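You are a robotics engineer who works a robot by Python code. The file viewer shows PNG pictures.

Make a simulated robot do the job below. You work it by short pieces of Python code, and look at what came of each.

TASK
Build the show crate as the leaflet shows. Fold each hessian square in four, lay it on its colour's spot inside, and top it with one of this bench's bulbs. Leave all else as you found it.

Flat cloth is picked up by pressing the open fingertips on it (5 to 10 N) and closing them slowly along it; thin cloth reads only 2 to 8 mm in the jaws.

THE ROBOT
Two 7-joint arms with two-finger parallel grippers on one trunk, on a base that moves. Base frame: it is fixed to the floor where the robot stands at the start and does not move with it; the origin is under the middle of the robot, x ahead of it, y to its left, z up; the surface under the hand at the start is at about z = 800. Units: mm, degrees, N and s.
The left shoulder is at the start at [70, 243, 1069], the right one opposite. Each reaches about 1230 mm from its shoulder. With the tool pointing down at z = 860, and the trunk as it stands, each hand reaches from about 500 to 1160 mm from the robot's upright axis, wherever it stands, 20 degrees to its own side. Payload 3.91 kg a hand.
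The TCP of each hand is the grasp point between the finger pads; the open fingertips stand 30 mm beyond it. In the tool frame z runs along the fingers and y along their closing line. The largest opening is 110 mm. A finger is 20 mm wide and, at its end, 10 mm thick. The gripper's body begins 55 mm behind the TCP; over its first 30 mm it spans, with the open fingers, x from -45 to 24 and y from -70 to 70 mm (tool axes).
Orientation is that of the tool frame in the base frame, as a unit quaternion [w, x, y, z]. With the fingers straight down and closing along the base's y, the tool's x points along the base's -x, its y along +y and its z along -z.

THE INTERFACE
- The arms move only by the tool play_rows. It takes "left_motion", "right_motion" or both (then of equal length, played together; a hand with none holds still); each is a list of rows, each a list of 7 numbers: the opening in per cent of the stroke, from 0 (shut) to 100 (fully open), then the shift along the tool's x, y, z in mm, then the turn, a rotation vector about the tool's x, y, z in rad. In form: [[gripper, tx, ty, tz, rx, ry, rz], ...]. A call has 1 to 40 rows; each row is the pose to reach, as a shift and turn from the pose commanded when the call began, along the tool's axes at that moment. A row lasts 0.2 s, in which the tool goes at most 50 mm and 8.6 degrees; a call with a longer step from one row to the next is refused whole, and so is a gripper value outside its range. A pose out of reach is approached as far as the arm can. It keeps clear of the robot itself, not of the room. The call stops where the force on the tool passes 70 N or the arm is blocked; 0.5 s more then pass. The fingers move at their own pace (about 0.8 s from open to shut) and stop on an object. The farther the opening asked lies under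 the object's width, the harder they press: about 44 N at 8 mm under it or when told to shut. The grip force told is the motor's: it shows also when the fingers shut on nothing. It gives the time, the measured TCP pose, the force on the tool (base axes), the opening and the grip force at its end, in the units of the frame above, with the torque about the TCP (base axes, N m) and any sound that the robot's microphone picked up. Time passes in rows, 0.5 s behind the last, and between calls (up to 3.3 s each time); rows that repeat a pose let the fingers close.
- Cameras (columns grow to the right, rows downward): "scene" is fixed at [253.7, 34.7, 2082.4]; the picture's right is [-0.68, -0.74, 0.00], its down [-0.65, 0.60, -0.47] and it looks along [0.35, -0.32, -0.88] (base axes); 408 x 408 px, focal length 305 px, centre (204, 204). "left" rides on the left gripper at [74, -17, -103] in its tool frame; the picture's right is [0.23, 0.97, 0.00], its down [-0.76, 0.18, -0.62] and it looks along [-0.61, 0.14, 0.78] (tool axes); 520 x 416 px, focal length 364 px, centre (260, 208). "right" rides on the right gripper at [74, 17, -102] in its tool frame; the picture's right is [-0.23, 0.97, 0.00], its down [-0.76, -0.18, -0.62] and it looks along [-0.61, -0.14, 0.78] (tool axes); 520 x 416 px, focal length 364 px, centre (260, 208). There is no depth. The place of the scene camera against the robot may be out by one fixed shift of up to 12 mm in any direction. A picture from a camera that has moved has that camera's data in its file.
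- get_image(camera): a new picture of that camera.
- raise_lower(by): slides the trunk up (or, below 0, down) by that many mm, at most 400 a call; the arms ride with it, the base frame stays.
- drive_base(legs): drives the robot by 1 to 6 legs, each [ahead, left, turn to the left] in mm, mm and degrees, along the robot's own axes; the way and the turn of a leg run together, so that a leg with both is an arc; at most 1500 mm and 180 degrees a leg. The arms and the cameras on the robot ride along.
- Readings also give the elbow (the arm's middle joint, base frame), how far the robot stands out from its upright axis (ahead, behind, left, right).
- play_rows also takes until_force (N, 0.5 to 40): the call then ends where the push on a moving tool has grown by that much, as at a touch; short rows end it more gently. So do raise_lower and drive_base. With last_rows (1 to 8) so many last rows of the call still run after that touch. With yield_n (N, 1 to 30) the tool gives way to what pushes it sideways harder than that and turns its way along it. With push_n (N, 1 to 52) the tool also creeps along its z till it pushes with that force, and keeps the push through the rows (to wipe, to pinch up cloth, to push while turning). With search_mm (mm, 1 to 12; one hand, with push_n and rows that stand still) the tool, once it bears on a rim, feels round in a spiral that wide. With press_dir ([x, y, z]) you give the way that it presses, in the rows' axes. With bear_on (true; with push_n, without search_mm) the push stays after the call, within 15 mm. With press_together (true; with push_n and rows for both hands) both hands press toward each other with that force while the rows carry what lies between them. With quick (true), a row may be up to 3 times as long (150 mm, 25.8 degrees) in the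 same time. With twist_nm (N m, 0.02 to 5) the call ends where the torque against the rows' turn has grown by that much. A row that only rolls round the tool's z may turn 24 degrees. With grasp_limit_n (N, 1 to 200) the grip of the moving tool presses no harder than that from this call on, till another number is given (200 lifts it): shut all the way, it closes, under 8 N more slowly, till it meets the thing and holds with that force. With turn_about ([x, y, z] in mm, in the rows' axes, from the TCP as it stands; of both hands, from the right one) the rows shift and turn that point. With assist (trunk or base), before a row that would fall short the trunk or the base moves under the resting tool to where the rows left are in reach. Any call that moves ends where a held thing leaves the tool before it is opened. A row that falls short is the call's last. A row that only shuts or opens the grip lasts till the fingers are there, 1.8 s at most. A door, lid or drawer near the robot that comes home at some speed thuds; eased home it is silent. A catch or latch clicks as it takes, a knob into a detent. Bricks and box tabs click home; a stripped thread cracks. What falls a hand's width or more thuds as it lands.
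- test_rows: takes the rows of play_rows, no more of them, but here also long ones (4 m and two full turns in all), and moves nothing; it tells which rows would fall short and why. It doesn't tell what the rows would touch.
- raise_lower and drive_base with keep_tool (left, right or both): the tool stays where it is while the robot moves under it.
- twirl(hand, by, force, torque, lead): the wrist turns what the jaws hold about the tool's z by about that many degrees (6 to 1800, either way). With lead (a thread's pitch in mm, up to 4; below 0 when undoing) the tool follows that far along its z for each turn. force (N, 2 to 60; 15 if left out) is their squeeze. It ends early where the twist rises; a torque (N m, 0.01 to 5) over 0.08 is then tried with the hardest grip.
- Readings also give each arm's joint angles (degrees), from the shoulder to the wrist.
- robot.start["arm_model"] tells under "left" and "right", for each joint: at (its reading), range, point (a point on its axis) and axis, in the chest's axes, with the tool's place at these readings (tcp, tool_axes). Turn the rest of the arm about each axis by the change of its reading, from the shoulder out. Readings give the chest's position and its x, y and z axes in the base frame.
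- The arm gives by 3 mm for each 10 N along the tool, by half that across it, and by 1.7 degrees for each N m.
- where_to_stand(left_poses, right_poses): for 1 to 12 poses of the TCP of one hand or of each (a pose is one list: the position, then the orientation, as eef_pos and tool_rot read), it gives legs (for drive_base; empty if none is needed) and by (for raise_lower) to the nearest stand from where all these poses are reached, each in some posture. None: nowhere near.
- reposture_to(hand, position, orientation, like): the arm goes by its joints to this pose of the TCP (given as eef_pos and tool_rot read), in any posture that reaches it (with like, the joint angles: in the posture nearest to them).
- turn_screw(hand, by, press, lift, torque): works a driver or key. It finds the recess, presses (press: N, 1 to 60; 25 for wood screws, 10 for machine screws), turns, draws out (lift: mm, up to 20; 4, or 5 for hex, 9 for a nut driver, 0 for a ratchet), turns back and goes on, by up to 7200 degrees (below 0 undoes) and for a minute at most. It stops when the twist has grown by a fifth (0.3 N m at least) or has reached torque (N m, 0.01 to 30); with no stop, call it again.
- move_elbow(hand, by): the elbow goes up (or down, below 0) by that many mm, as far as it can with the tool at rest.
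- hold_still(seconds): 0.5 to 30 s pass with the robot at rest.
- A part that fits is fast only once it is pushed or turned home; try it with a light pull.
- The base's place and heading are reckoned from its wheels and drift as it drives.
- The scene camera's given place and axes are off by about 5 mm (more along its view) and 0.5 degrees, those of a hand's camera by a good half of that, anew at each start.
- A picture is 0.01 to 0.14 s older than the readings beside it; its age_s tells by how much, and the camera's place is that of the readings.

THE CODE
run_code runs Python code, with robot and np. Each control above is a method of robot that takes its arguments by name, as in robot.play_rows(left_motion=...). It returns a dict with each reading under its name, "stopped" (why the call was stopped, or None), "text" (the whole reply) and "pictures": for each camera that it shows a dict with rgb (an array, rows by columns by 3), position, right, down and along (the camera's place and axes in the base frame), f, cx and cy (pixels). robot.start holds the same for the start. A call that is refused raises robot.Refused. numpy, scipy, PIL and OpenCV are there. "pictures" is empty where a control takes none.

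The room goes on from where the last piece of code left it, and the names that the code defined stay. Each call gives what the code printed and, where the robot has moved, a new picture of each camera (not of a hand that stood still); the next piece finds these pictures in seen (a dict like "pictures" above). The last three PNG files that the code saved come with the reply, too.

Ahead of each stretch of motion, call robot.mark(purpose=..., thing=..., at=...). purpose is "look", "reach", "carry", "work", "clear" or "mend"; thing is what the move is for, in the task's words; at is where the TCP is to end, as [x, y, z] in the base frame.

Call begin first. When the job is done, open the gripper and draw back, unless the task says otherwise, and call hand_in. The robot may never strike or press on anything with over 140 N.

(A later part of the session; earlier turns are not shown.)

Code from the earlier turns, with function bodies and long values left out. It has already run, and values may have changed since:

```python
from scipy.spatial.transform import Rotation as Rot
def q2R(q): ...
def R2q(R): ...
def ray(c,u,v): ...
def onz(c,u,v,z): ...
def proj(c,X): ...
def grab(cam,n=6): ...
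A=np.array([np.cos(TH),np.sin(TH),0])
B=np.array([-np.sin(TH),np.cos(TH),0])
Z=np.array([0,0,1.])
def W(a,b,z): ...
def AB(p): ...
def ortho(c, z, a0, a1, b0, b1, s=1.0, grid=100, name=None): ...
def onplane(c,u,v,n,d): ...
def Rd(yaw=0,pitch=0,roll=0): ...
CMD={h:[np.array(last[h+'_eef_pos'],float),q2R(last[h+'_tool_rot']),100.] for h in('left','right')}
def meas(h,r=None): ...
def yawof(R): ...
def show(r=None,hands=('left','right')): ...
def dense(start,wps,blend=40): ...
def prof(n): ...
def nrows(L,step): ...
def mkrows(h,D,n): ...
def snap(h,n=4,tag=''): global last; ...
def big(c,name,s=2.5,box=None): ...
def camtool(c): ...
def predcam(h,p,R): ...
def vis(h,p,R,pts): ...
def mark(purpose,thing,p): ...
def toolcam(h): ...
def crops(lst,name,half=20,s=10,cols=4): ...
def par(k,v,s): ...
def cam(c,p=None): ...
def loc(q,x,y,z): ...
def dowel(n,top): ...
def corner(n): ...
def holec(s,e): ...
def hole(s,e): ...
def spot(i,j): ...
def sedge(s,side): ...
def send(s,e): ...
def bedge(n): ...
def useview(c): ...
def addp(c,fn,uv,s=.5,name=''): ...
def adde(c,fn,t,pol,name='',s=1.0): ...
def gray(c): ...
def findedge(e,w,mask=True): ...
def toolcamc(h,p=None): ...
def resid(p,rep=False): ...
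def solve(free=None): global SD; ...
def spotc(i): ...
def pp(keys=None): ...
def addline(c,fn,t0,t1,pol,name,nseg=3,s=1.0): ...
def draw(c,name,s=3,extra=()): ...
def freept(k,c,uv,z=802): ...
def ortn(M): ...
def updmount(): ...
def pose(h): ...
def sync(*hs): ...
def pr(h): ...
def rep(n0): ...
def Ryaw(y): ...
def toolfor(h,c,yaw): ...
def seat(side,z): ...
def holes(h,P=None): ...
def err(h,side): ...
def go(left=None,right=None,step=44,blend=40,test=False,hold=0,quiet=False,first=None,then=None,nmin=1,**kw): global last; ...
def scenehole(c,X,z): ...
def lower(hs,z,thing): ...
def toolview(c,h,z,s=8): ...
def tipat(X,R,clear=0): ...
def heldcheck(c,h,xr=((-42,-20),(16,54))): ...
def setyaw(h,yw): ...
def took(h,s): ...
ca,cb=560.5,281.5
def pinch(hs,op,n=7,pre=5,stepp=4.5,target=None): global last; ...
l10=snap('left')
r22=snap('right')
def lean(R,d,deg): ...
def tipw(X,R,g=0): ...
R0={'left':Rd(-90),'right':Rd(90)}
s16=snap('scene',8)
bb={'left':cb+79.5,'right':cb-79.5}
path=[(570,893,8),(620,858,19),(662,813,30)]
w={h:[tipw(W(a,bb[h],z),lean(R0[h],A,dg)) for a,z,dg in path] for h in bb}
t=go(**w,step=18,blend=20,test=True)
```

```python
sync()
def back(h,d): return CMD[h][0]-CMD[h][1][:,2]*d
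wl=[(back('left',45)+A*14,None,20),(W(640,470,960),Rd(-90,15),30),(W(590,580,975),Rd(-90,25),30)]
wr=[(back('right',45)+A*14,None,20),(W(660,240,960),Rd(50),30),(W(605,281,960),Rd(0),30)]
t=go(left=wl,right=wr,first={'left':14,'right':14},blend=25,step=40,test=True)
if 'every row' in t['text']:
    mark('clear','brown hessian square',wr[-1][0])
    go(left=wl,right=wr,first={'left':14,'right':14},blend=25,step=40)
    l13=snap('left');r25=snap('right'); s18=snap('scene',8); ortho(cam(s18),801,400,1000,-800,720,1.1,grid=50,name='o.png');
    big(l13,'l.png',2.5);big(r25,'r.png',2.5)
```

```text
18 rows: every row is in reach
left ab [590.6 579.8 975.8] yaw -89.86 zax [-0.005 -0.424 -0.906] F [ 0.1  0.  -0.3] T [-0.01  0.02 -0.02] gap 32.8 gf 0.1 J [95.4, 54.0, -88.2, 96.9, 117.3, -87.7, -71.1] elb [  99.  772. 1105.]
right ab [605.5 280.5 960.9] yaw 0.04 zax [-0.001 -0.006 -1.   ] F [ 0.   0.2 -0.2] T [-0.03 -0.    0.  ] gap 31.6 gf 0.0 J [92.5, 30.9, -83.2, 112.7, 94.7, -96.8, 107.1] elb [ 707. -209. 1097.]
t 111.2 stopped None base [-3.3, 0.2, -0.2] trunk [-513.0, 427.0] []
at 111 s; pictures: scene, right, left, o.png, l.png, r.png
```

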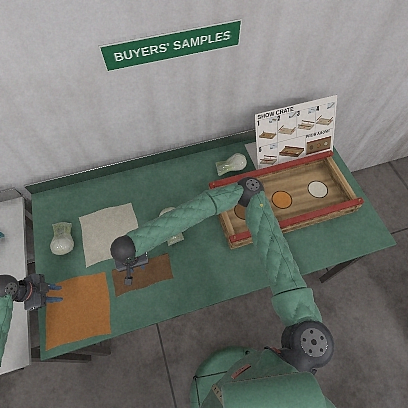

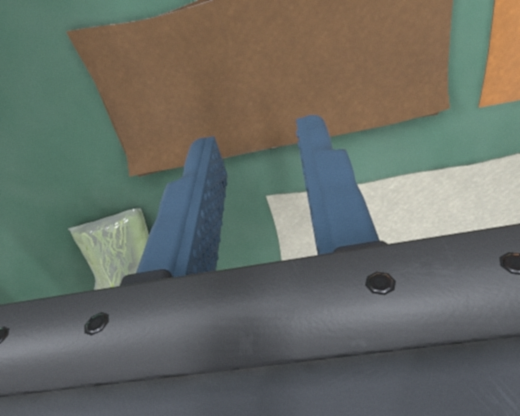

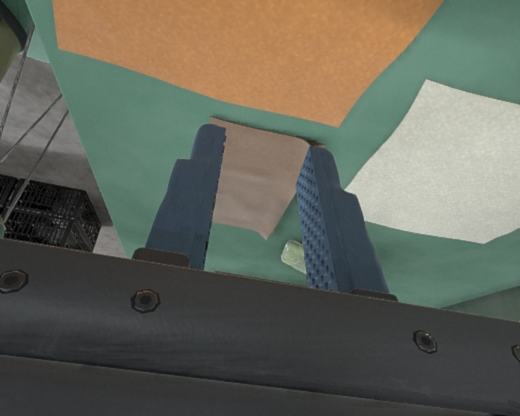

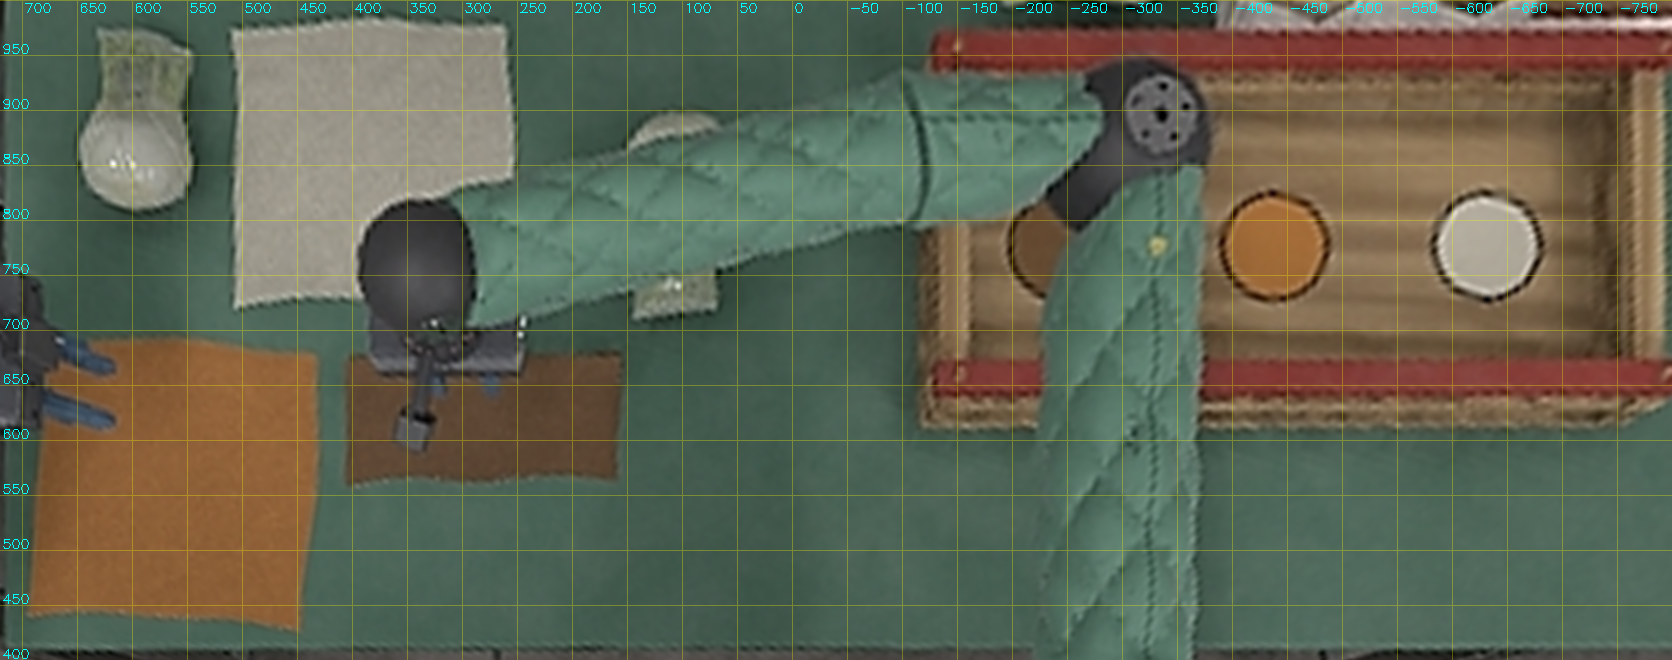

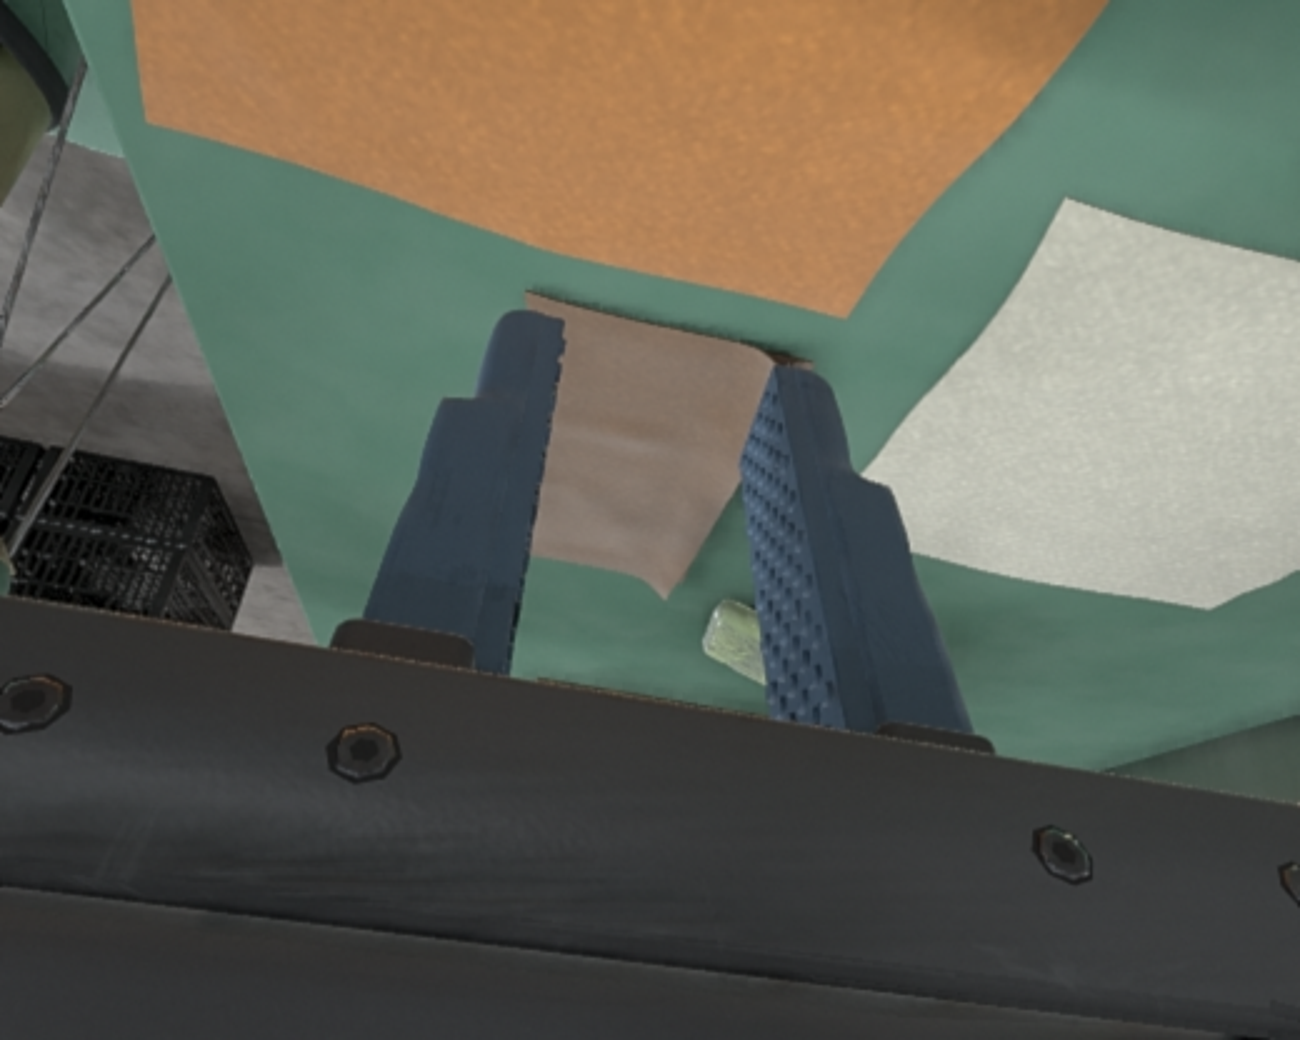

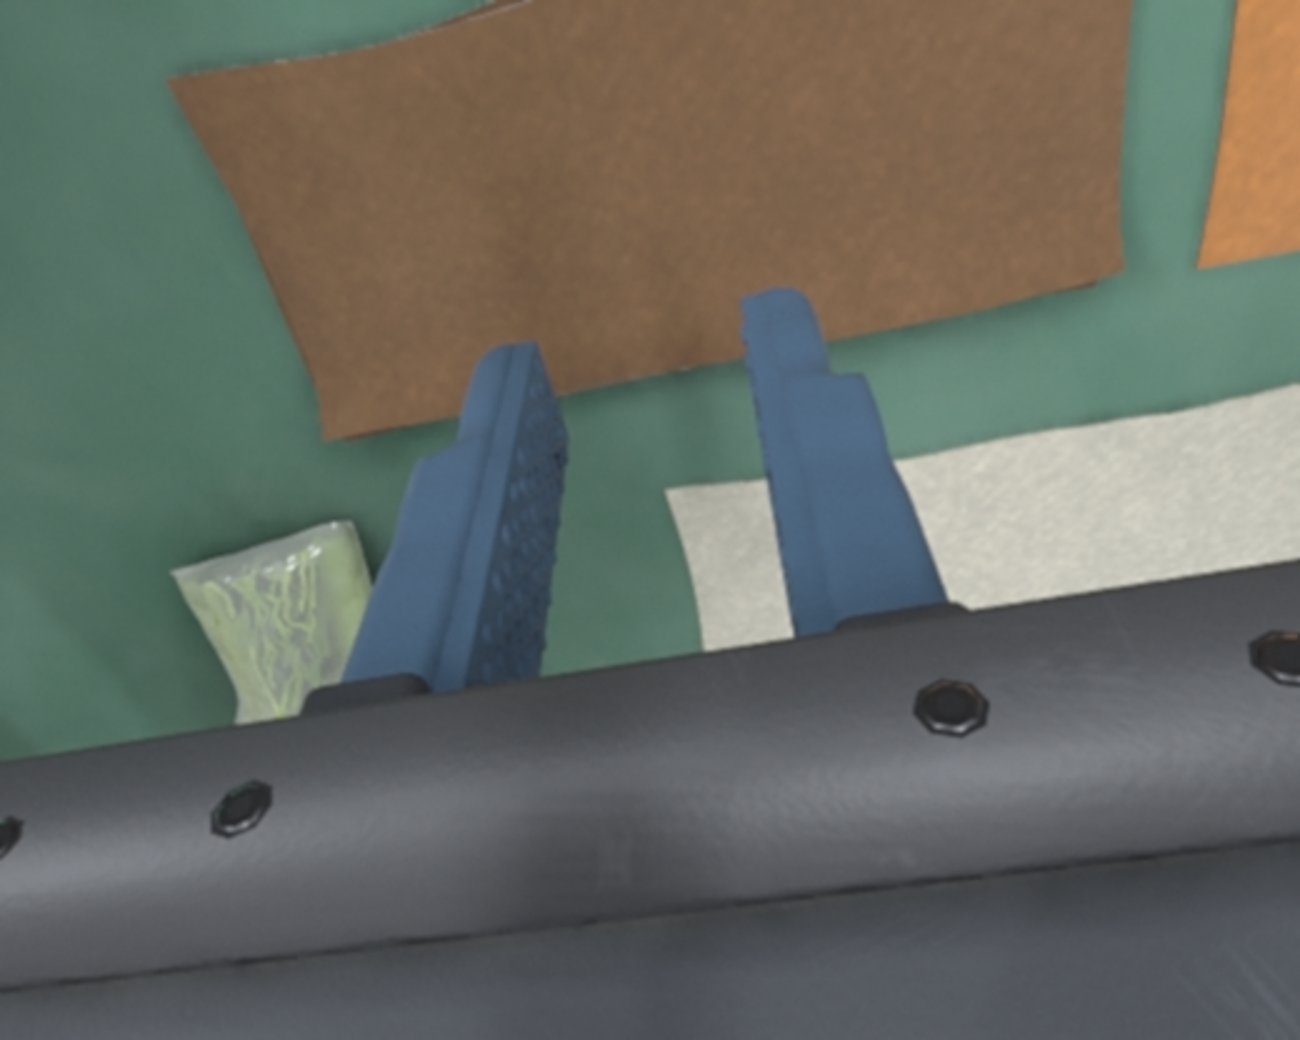

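```python
ortho(cam(r25),804,530,720,130,440,4,grid=20,name='o.png'); big(l13,'l.png',10,(195,100,345,170))
```

```text
at 111 s; pictures: o.png, l.png
```

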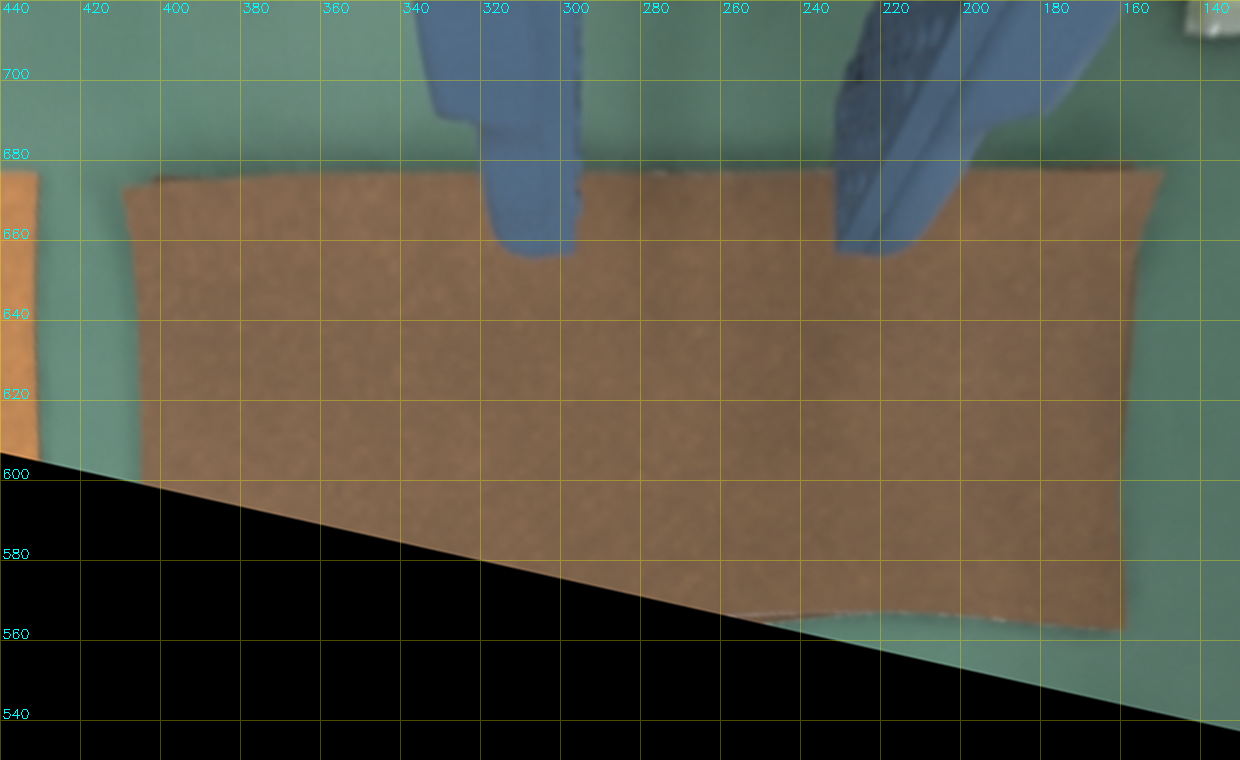

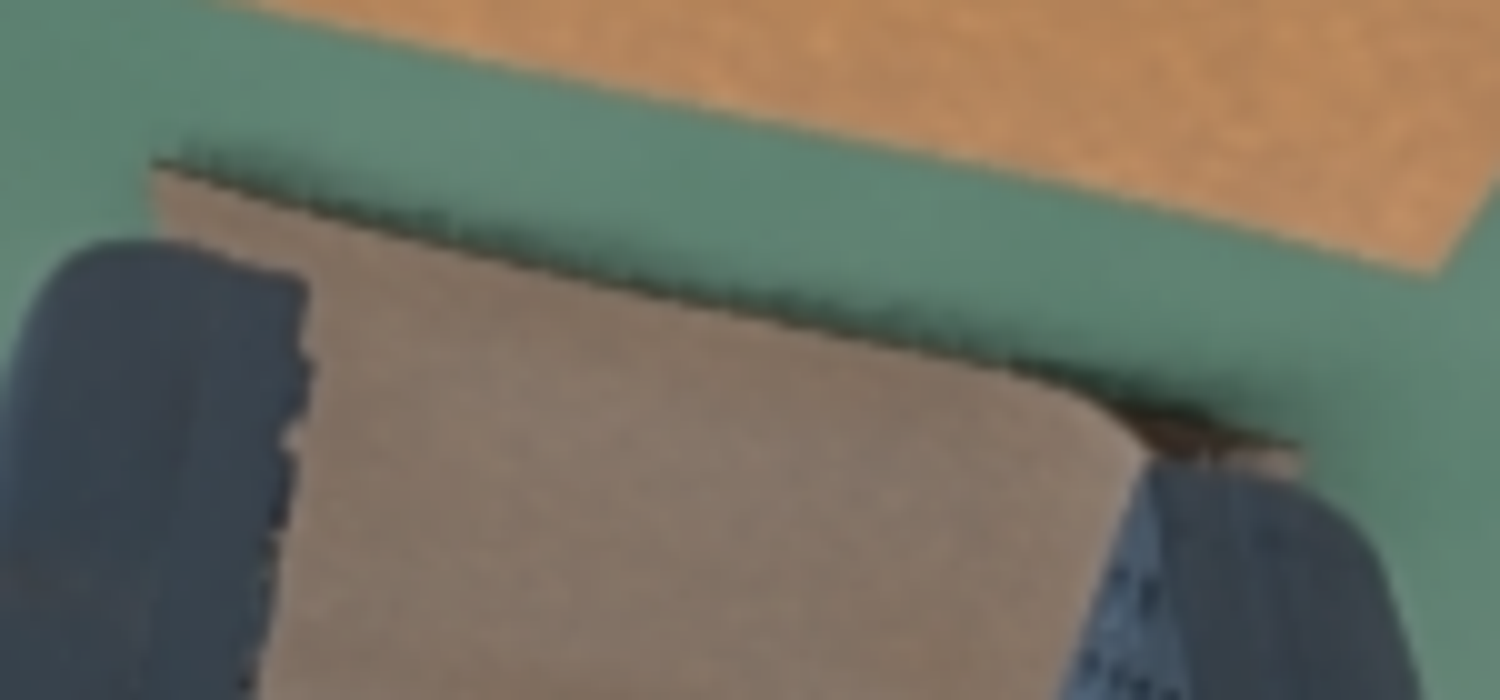

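```python
sync('right')
pr_=W(620,282,838)
mark('reach','brown hessian square',pr_-Z*5)
go(right=[(pr_+Z*40,Rd(0),30),(pr_,Rd(0),30)],step=35,blend=20)
r=pinch(('right',),29,n=8,stepp=3.7,target={'right':pr_})
r26=snap('right');l14=snap('left'); s19=snap('scene',8); ortho(cam(s19),801,480,760,60,500,2.5,grid=50,name='o.png');
big(r26,'r.png',3,(60,0,460,280)); big(l14,'l.png',7,(180,90,360,270))
```

```text
right ab [619.9 283.4 837.7] yaw 0.04 zax [-0.004  0.001 -1.   ] F [-0.   0.1 -0.1] T [0. 0. 0.] gap 31.6 gf 0.1 J [85.6, 31.5, -88.3, 111.6, 86.0, -90.4, 105.0] elb [ 706. -215. 1031.]
t 113.0 stopped None base [-3.3, 0.2, -0.2] trunk [-513.0, 427.0] []
right ab [620.1 282.1 832.3] yaw 0.04 zax [-0.002  0.002 -1.   ] F [-0.3  2.4  7.2] T [ 0.02 -0.05  0.  ] gap 2.3 gf 16.3 J [85.1, 31.6, -88.5, 111.7, 85.3, -90.3, 104.9] elb [ 706. -216. 1027.]
t 121.0 stopped None base [-3.3, 0.2, -0.2] trunk [-513.0, 427.0] []
at 121 s; pictures: scene, right, o.png, r.png, l.png
```

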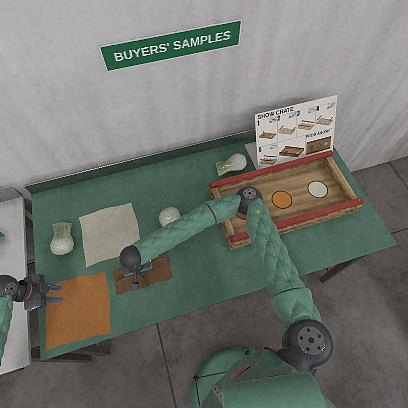

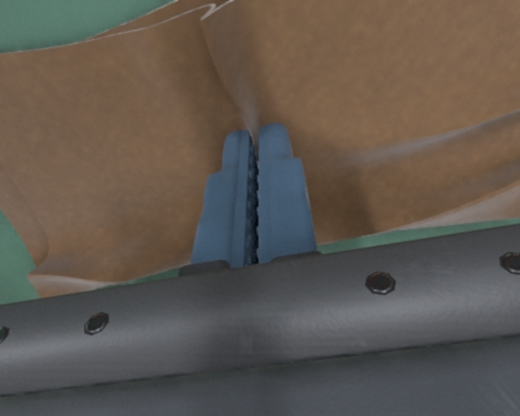

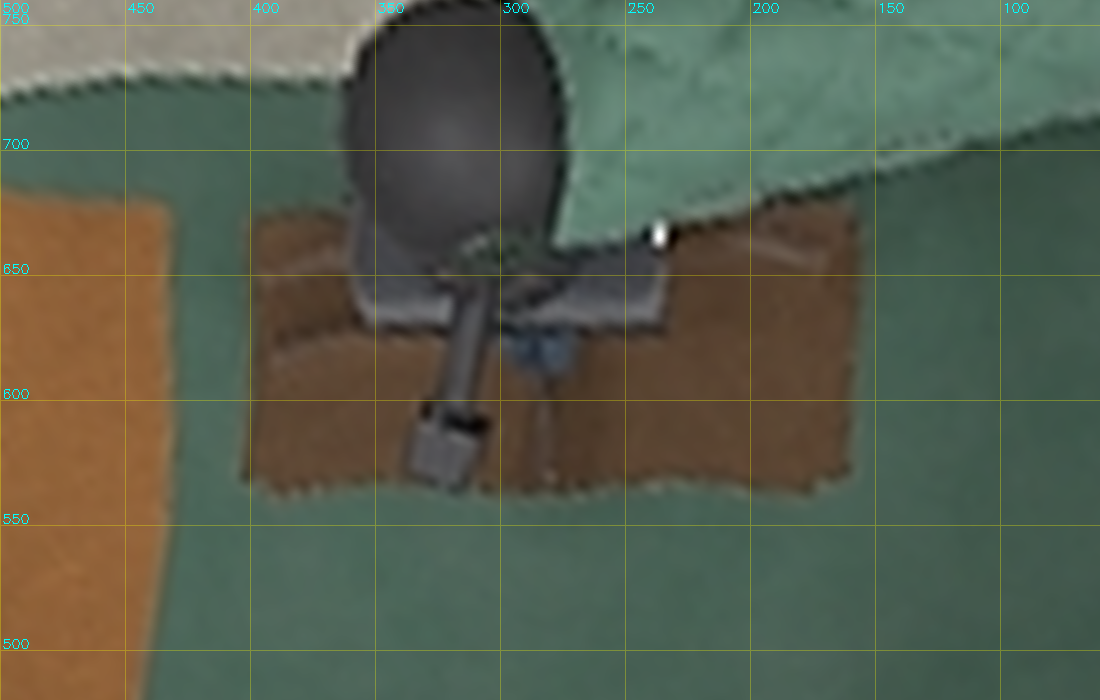

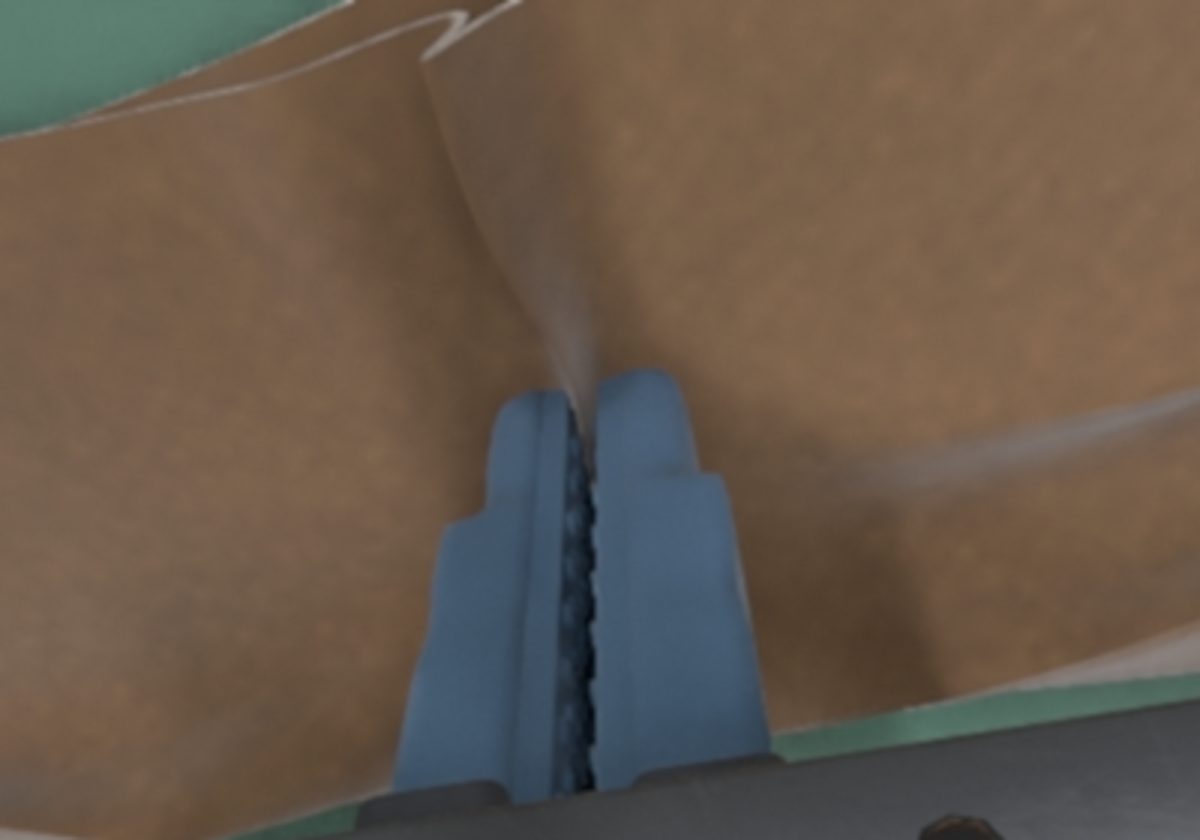

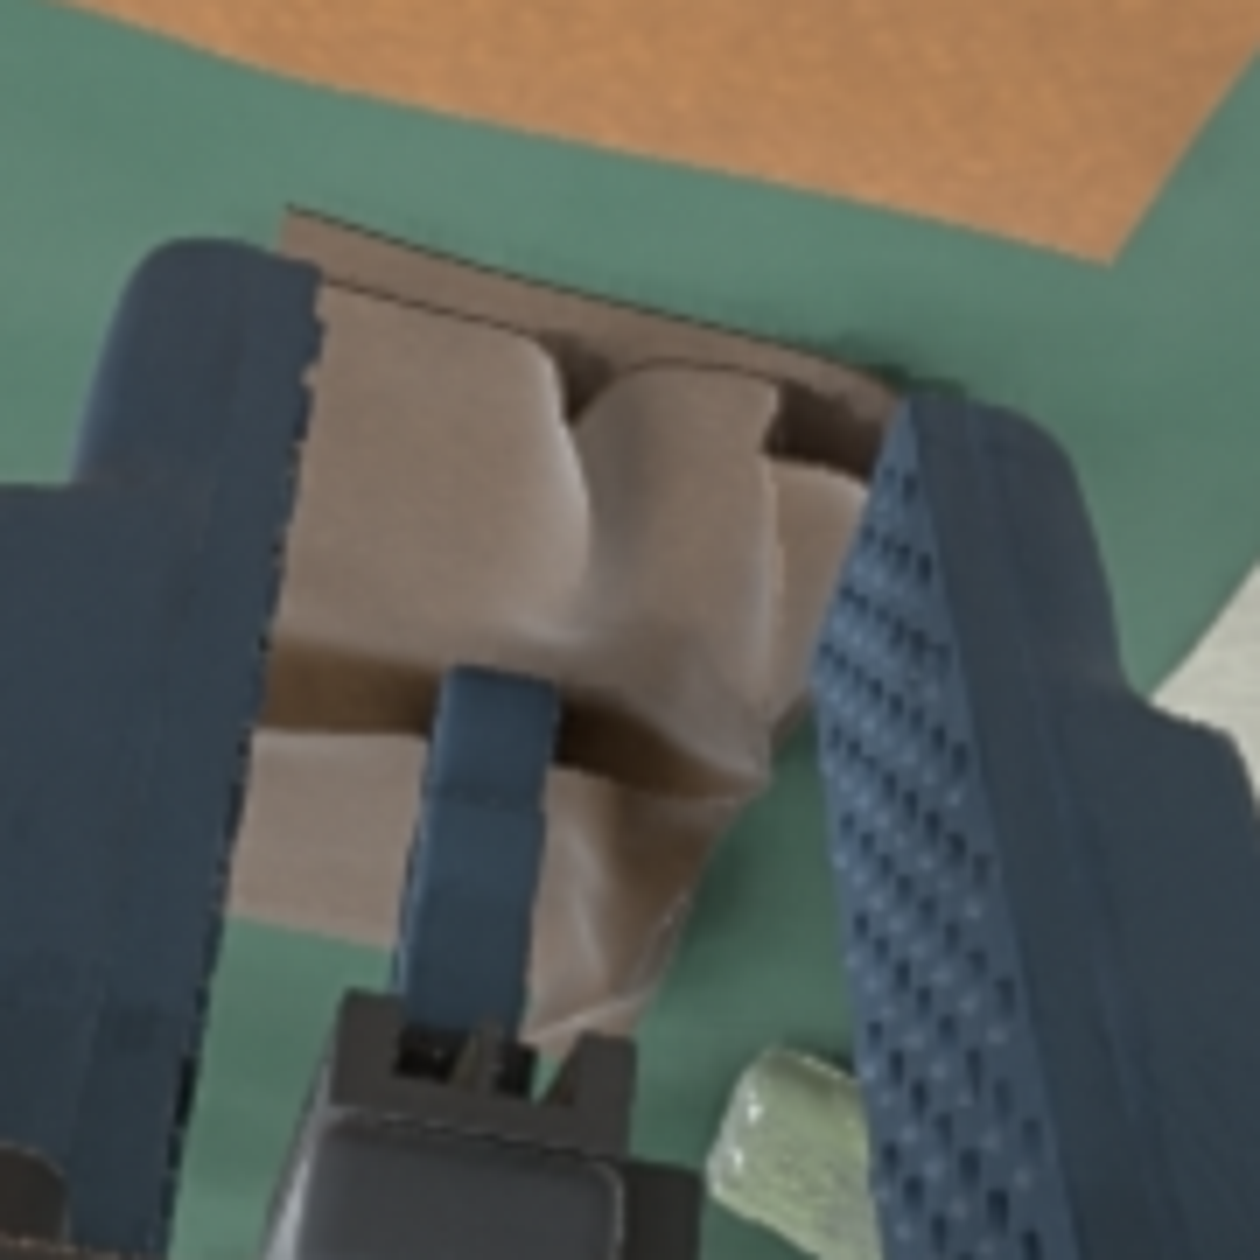

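```python
mark('mend','brown hessian square',CMD['right'][0])
gs=[0,0]+list(np.linspace(8,100,14))
r=robot.play_rows(right_motion=[[float(g),0,0,0,0,0,0] for g in gs],push_n=3); last=r; CMD['right'][2]=100; sync('right'); show(r,('right',))
r27=snap('right');l15=snap('left'); s20=snap('scene',8); ortho(cam(s20),801,480,760,60,500,2.5,grid=50,name='o.png');
big(r27,'r.png',2.5); big(l15,'l.png',7,(180,90,360,270))
```

```text
right ab [619.8 281.5 832.5] yaw 0.04 zax [-0.002 -0.    -1.   ] F [-0.   1.2  2.9] T [-0.01 -0.    0.  ] gap 110.0 gf 0.1 J [85.1, 31.6, -88.3, 111.8, 85.3, -90.4, 104.9] elb [ 705. -216. 1027.]
t 127.2 stopped None base [-3.3, 0.2, -0.2] trunk [-513.0, 427.0] []
at 127 s; pictures: scene, right, o.png, r.png, l.png
```

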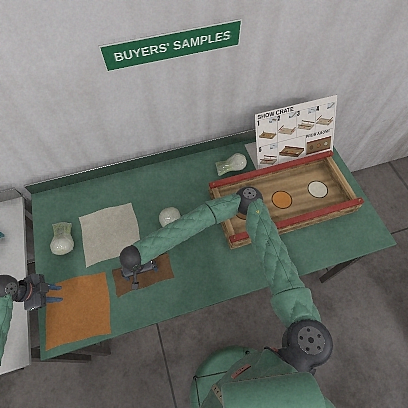

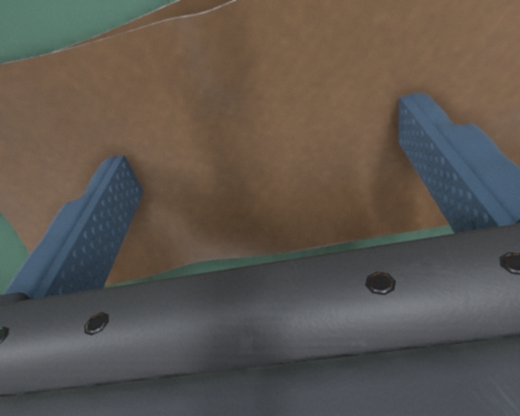

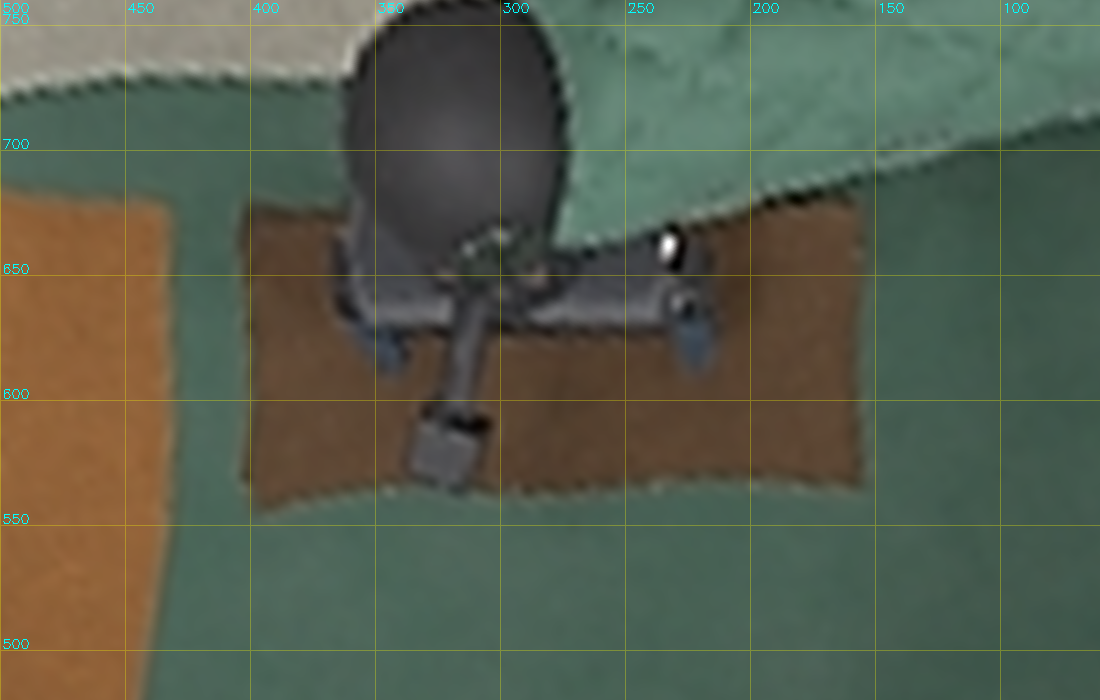

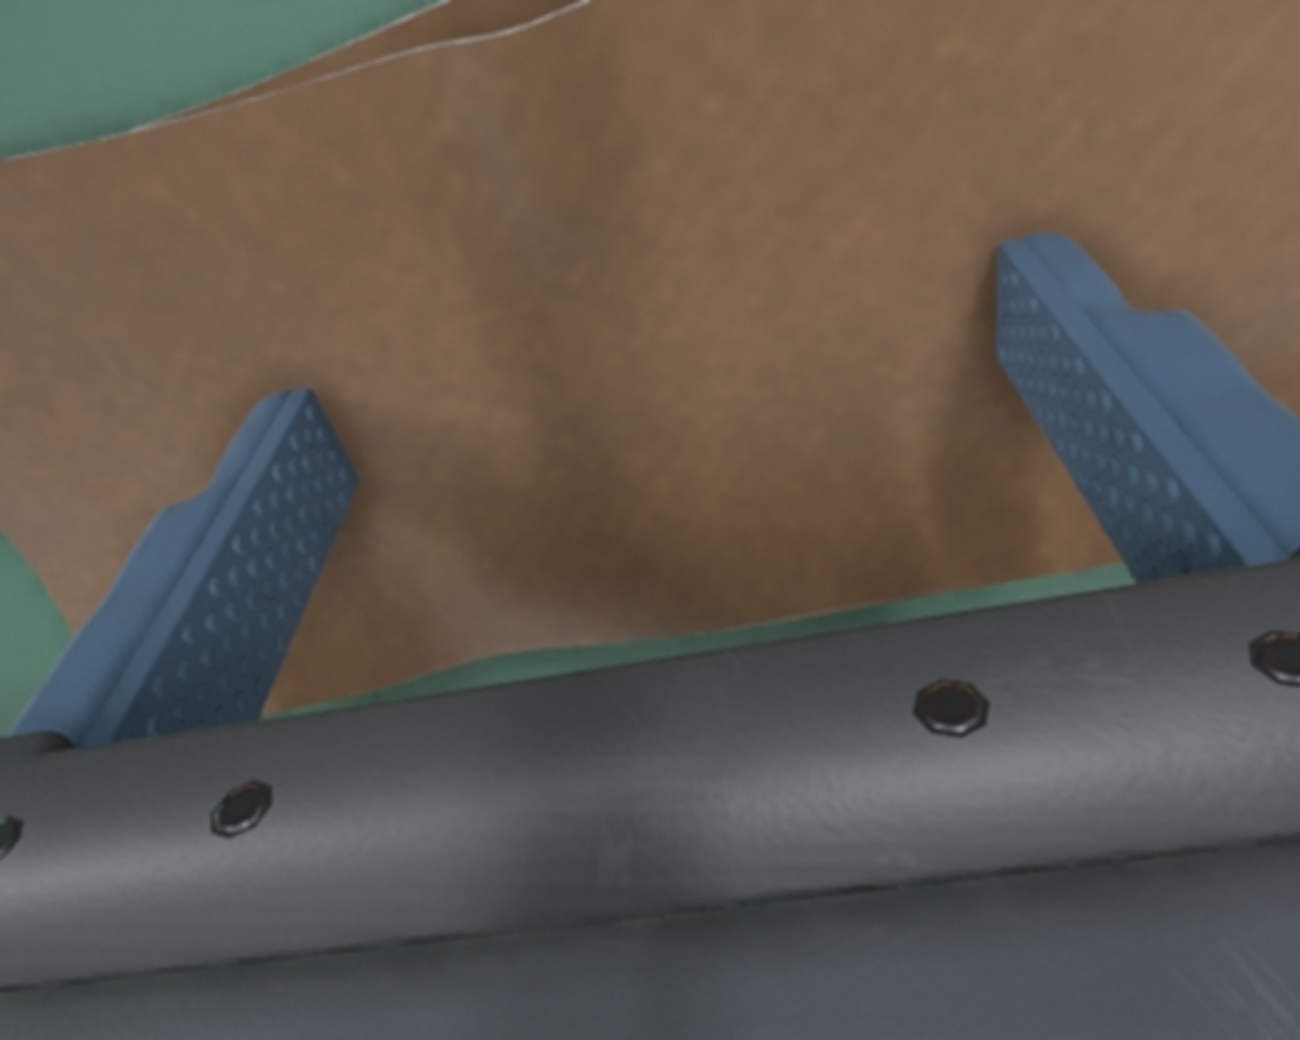

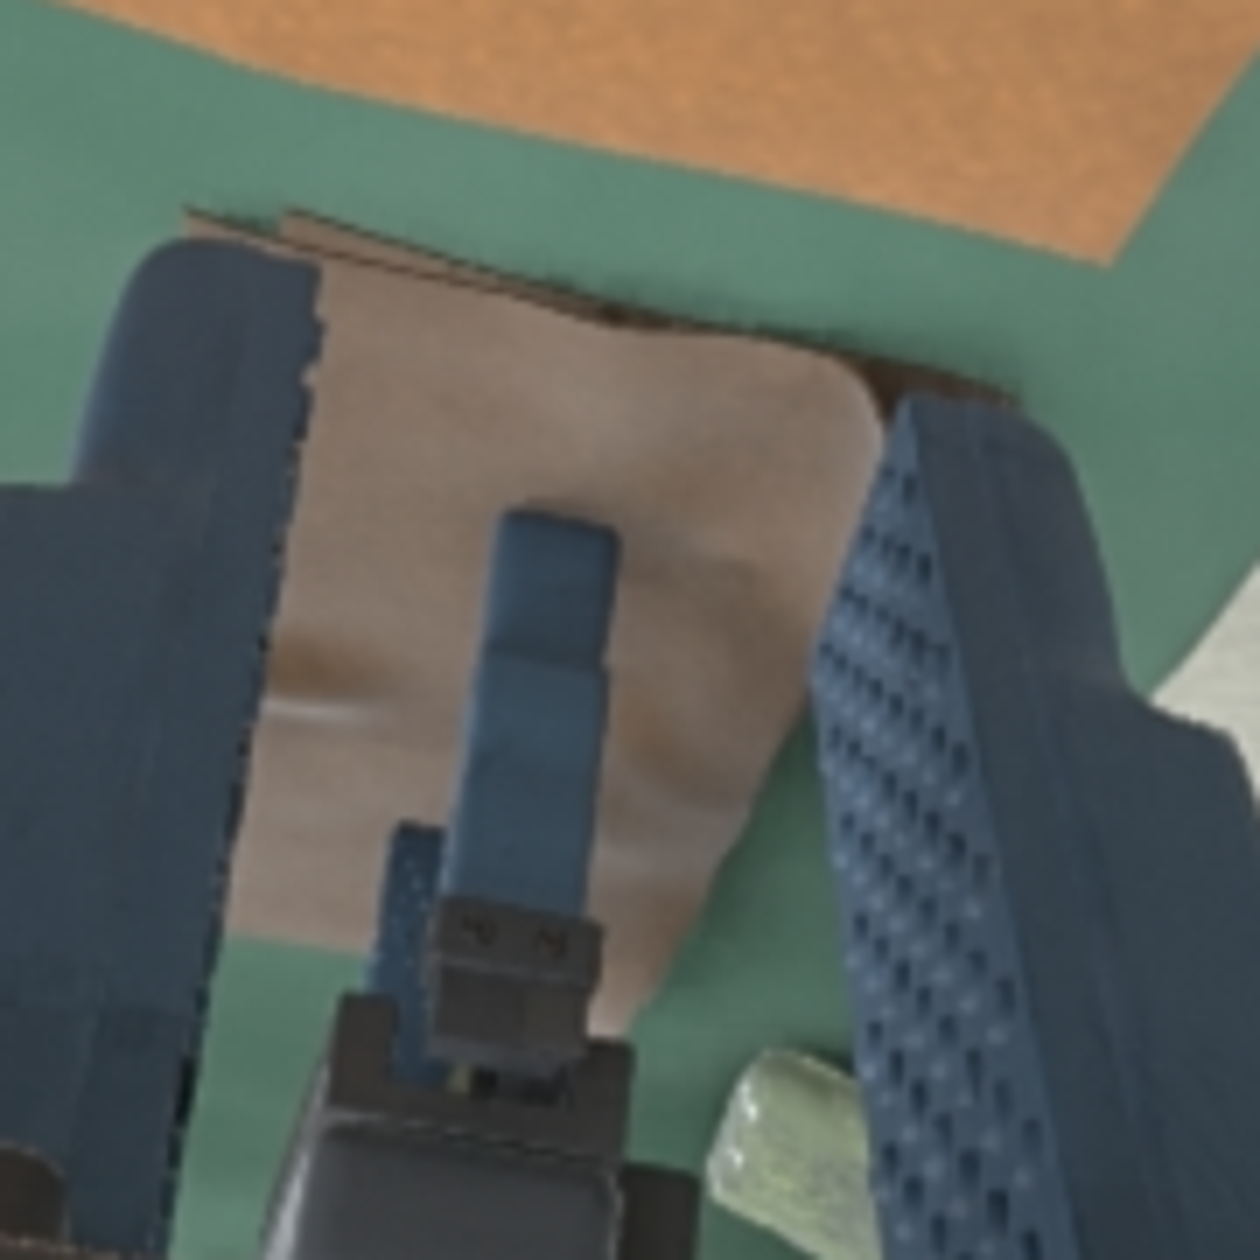

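```python
Rs_=lean(Rd(0),B,3)
p0=CMD['right'][0]
w=[(p0+Z*22,None,100),tipw(W(619,380,826),Rs_,30),tipw(W(619,391,808),Rs_,30)]
mark('reach','brown hessian square',w[-1][0])
go(right=w,step=25,blend=10)
r28=snap('right');l16=snap('left'); ortho(cam(r28),802,560,690,340,450,8,grid=10,name='o.png'); big(l16,'l.png',7,(180,90,360,270))
```

```text
right ab [619.  392.5 836.8] yaw 0.16 zax [-0.004 -0.048 -0.999] F [-0.2  0.1  0.1] T [-0.01 -0.02  0.  ] gap 32.8 gf 0.0 J [85.9, 19.1, -88.6, 98.6, 86.5, -92.9, 104.2] elb [ 699.  -99. 1032.]
t 129.3 stopped None base [-3.3, 0.2, -0.2] trunk [-513.0, 427.0] []
at 129 s; pictures: scene, right, o.png, l.png
```

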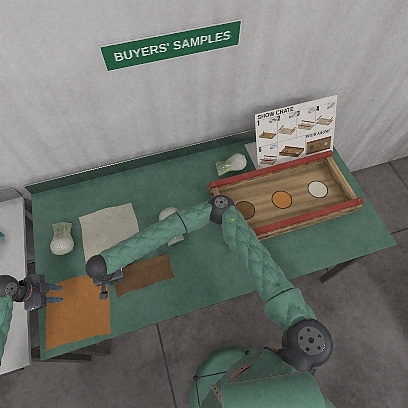

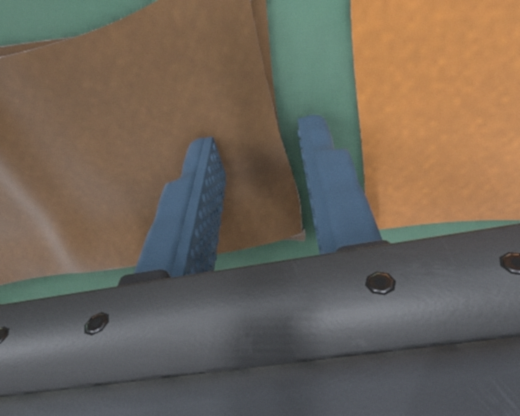

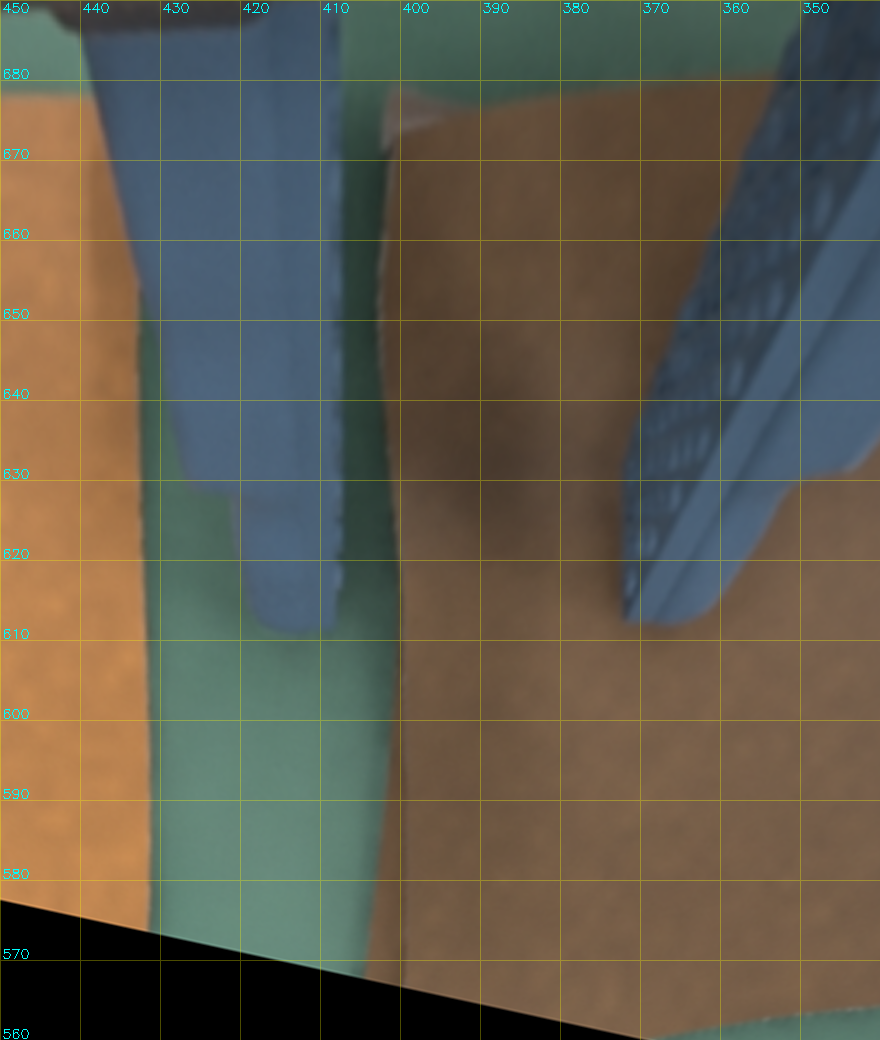

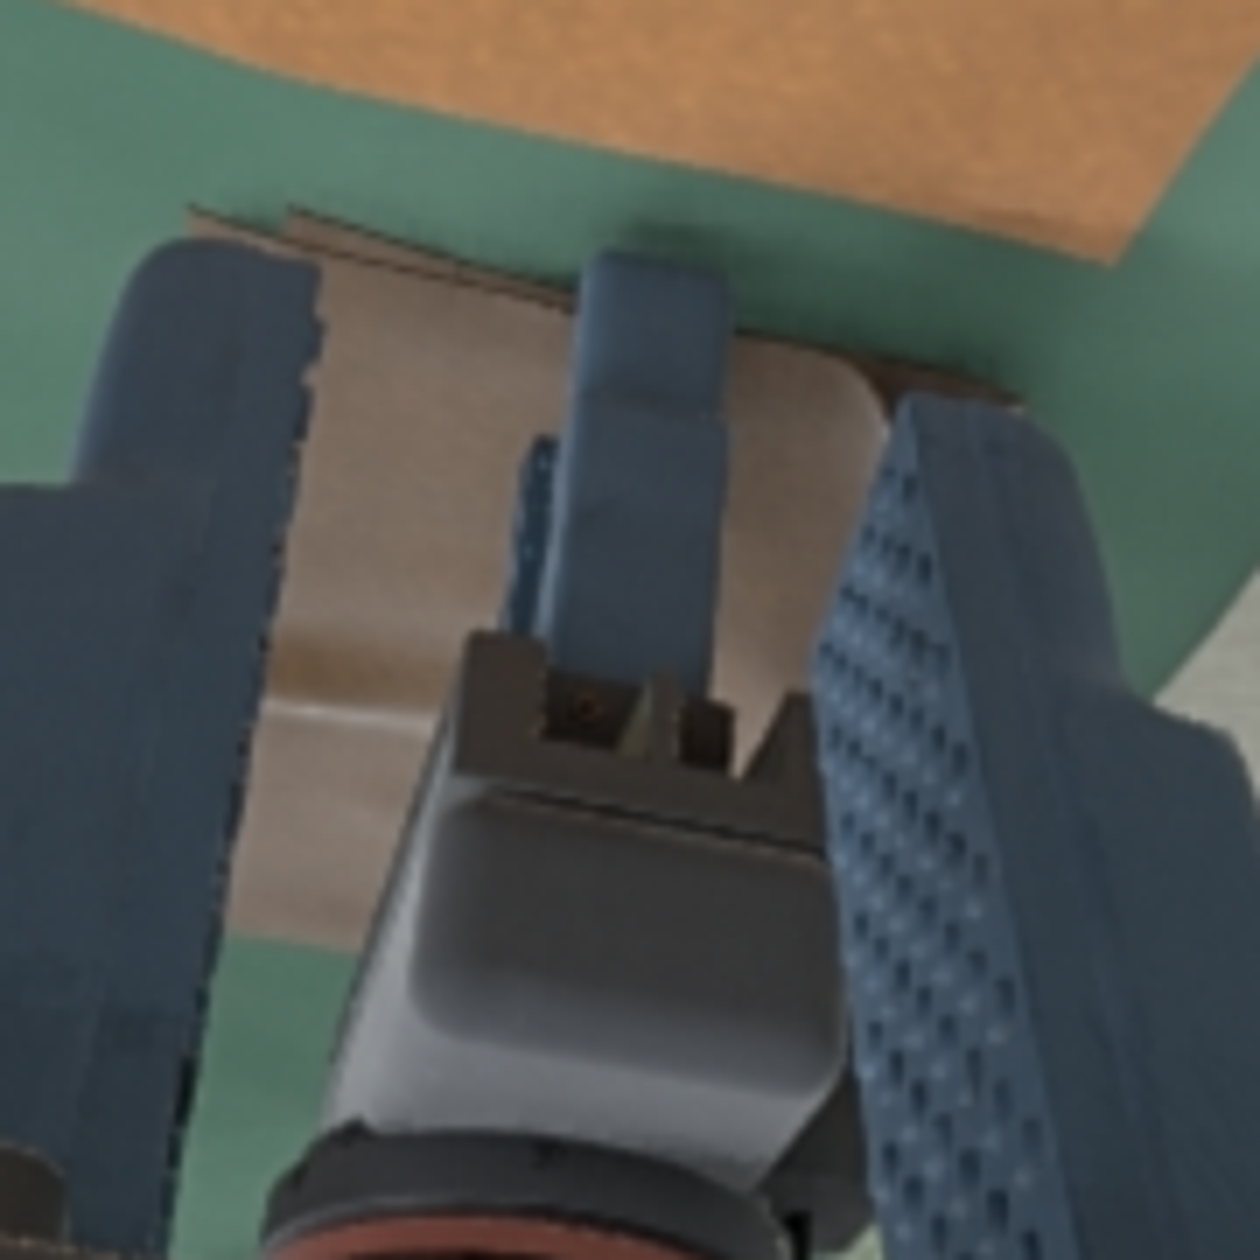

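```python
def scoop(h,op,outer,n=6,pre=5,shift=None,k=1.0,nst=6):
    "outer: world direction toward the finger that stands on the bench"
    global last
    p,R=pose(h); d=np.zeros(3) if shift is None else R.T@shift; d[2]=0
    sg=np.sign(R[:,1]@outer); rows=[[op,d[0],d[1],0,0,0,0]]*pre
    for g in list(np.linspace(op,0,nst+1)[1:])+[0,0]:
        rows.append([g,d[0],d[1]-sg*k*min((op-g)*1.1,op*1.1-3)/2,0,0,0,0])
    r=robot.play_rows(**{h+'_motion':[[float(x) for x in q] for q in rows]},push_n=n); last=r; CMD[h][2]=0; sync(h); show(r,(h,)); return r
mark('reach','brown hessian square',W(619,375,832))
scoop('right',30,B,shift=-2*B)
r29=snap('right');l17=snap('left'); s21=snap('scene',8); ortho(cam(s21),801,480,760,60,500,2.5,grid=50,name='o.png');
big(r29,'r.png',4,(100,0,400,280)); big(l17,'l.png',7,(180,90,360,270))
```

```text
right ab [618.7 376.1 832.5] yaw -0.32 zax [-0.003 -0.044 -0.999] F [-0.1  3.   4.9] T [ 0.02 -0.02  0.02] gap 2.7 gf 43.9 J [85.4, 20.9, -88.6, 100.6, 86.0, -92.7, 104.9] elb [ 701. -115. 1028.]
t 132.0 stopped None base [-3.3, 0.2, -0.2] trunk [-513.0, 427.0] []
at 132 s; pictures: scene, right, o.png, r.png, l.png
```

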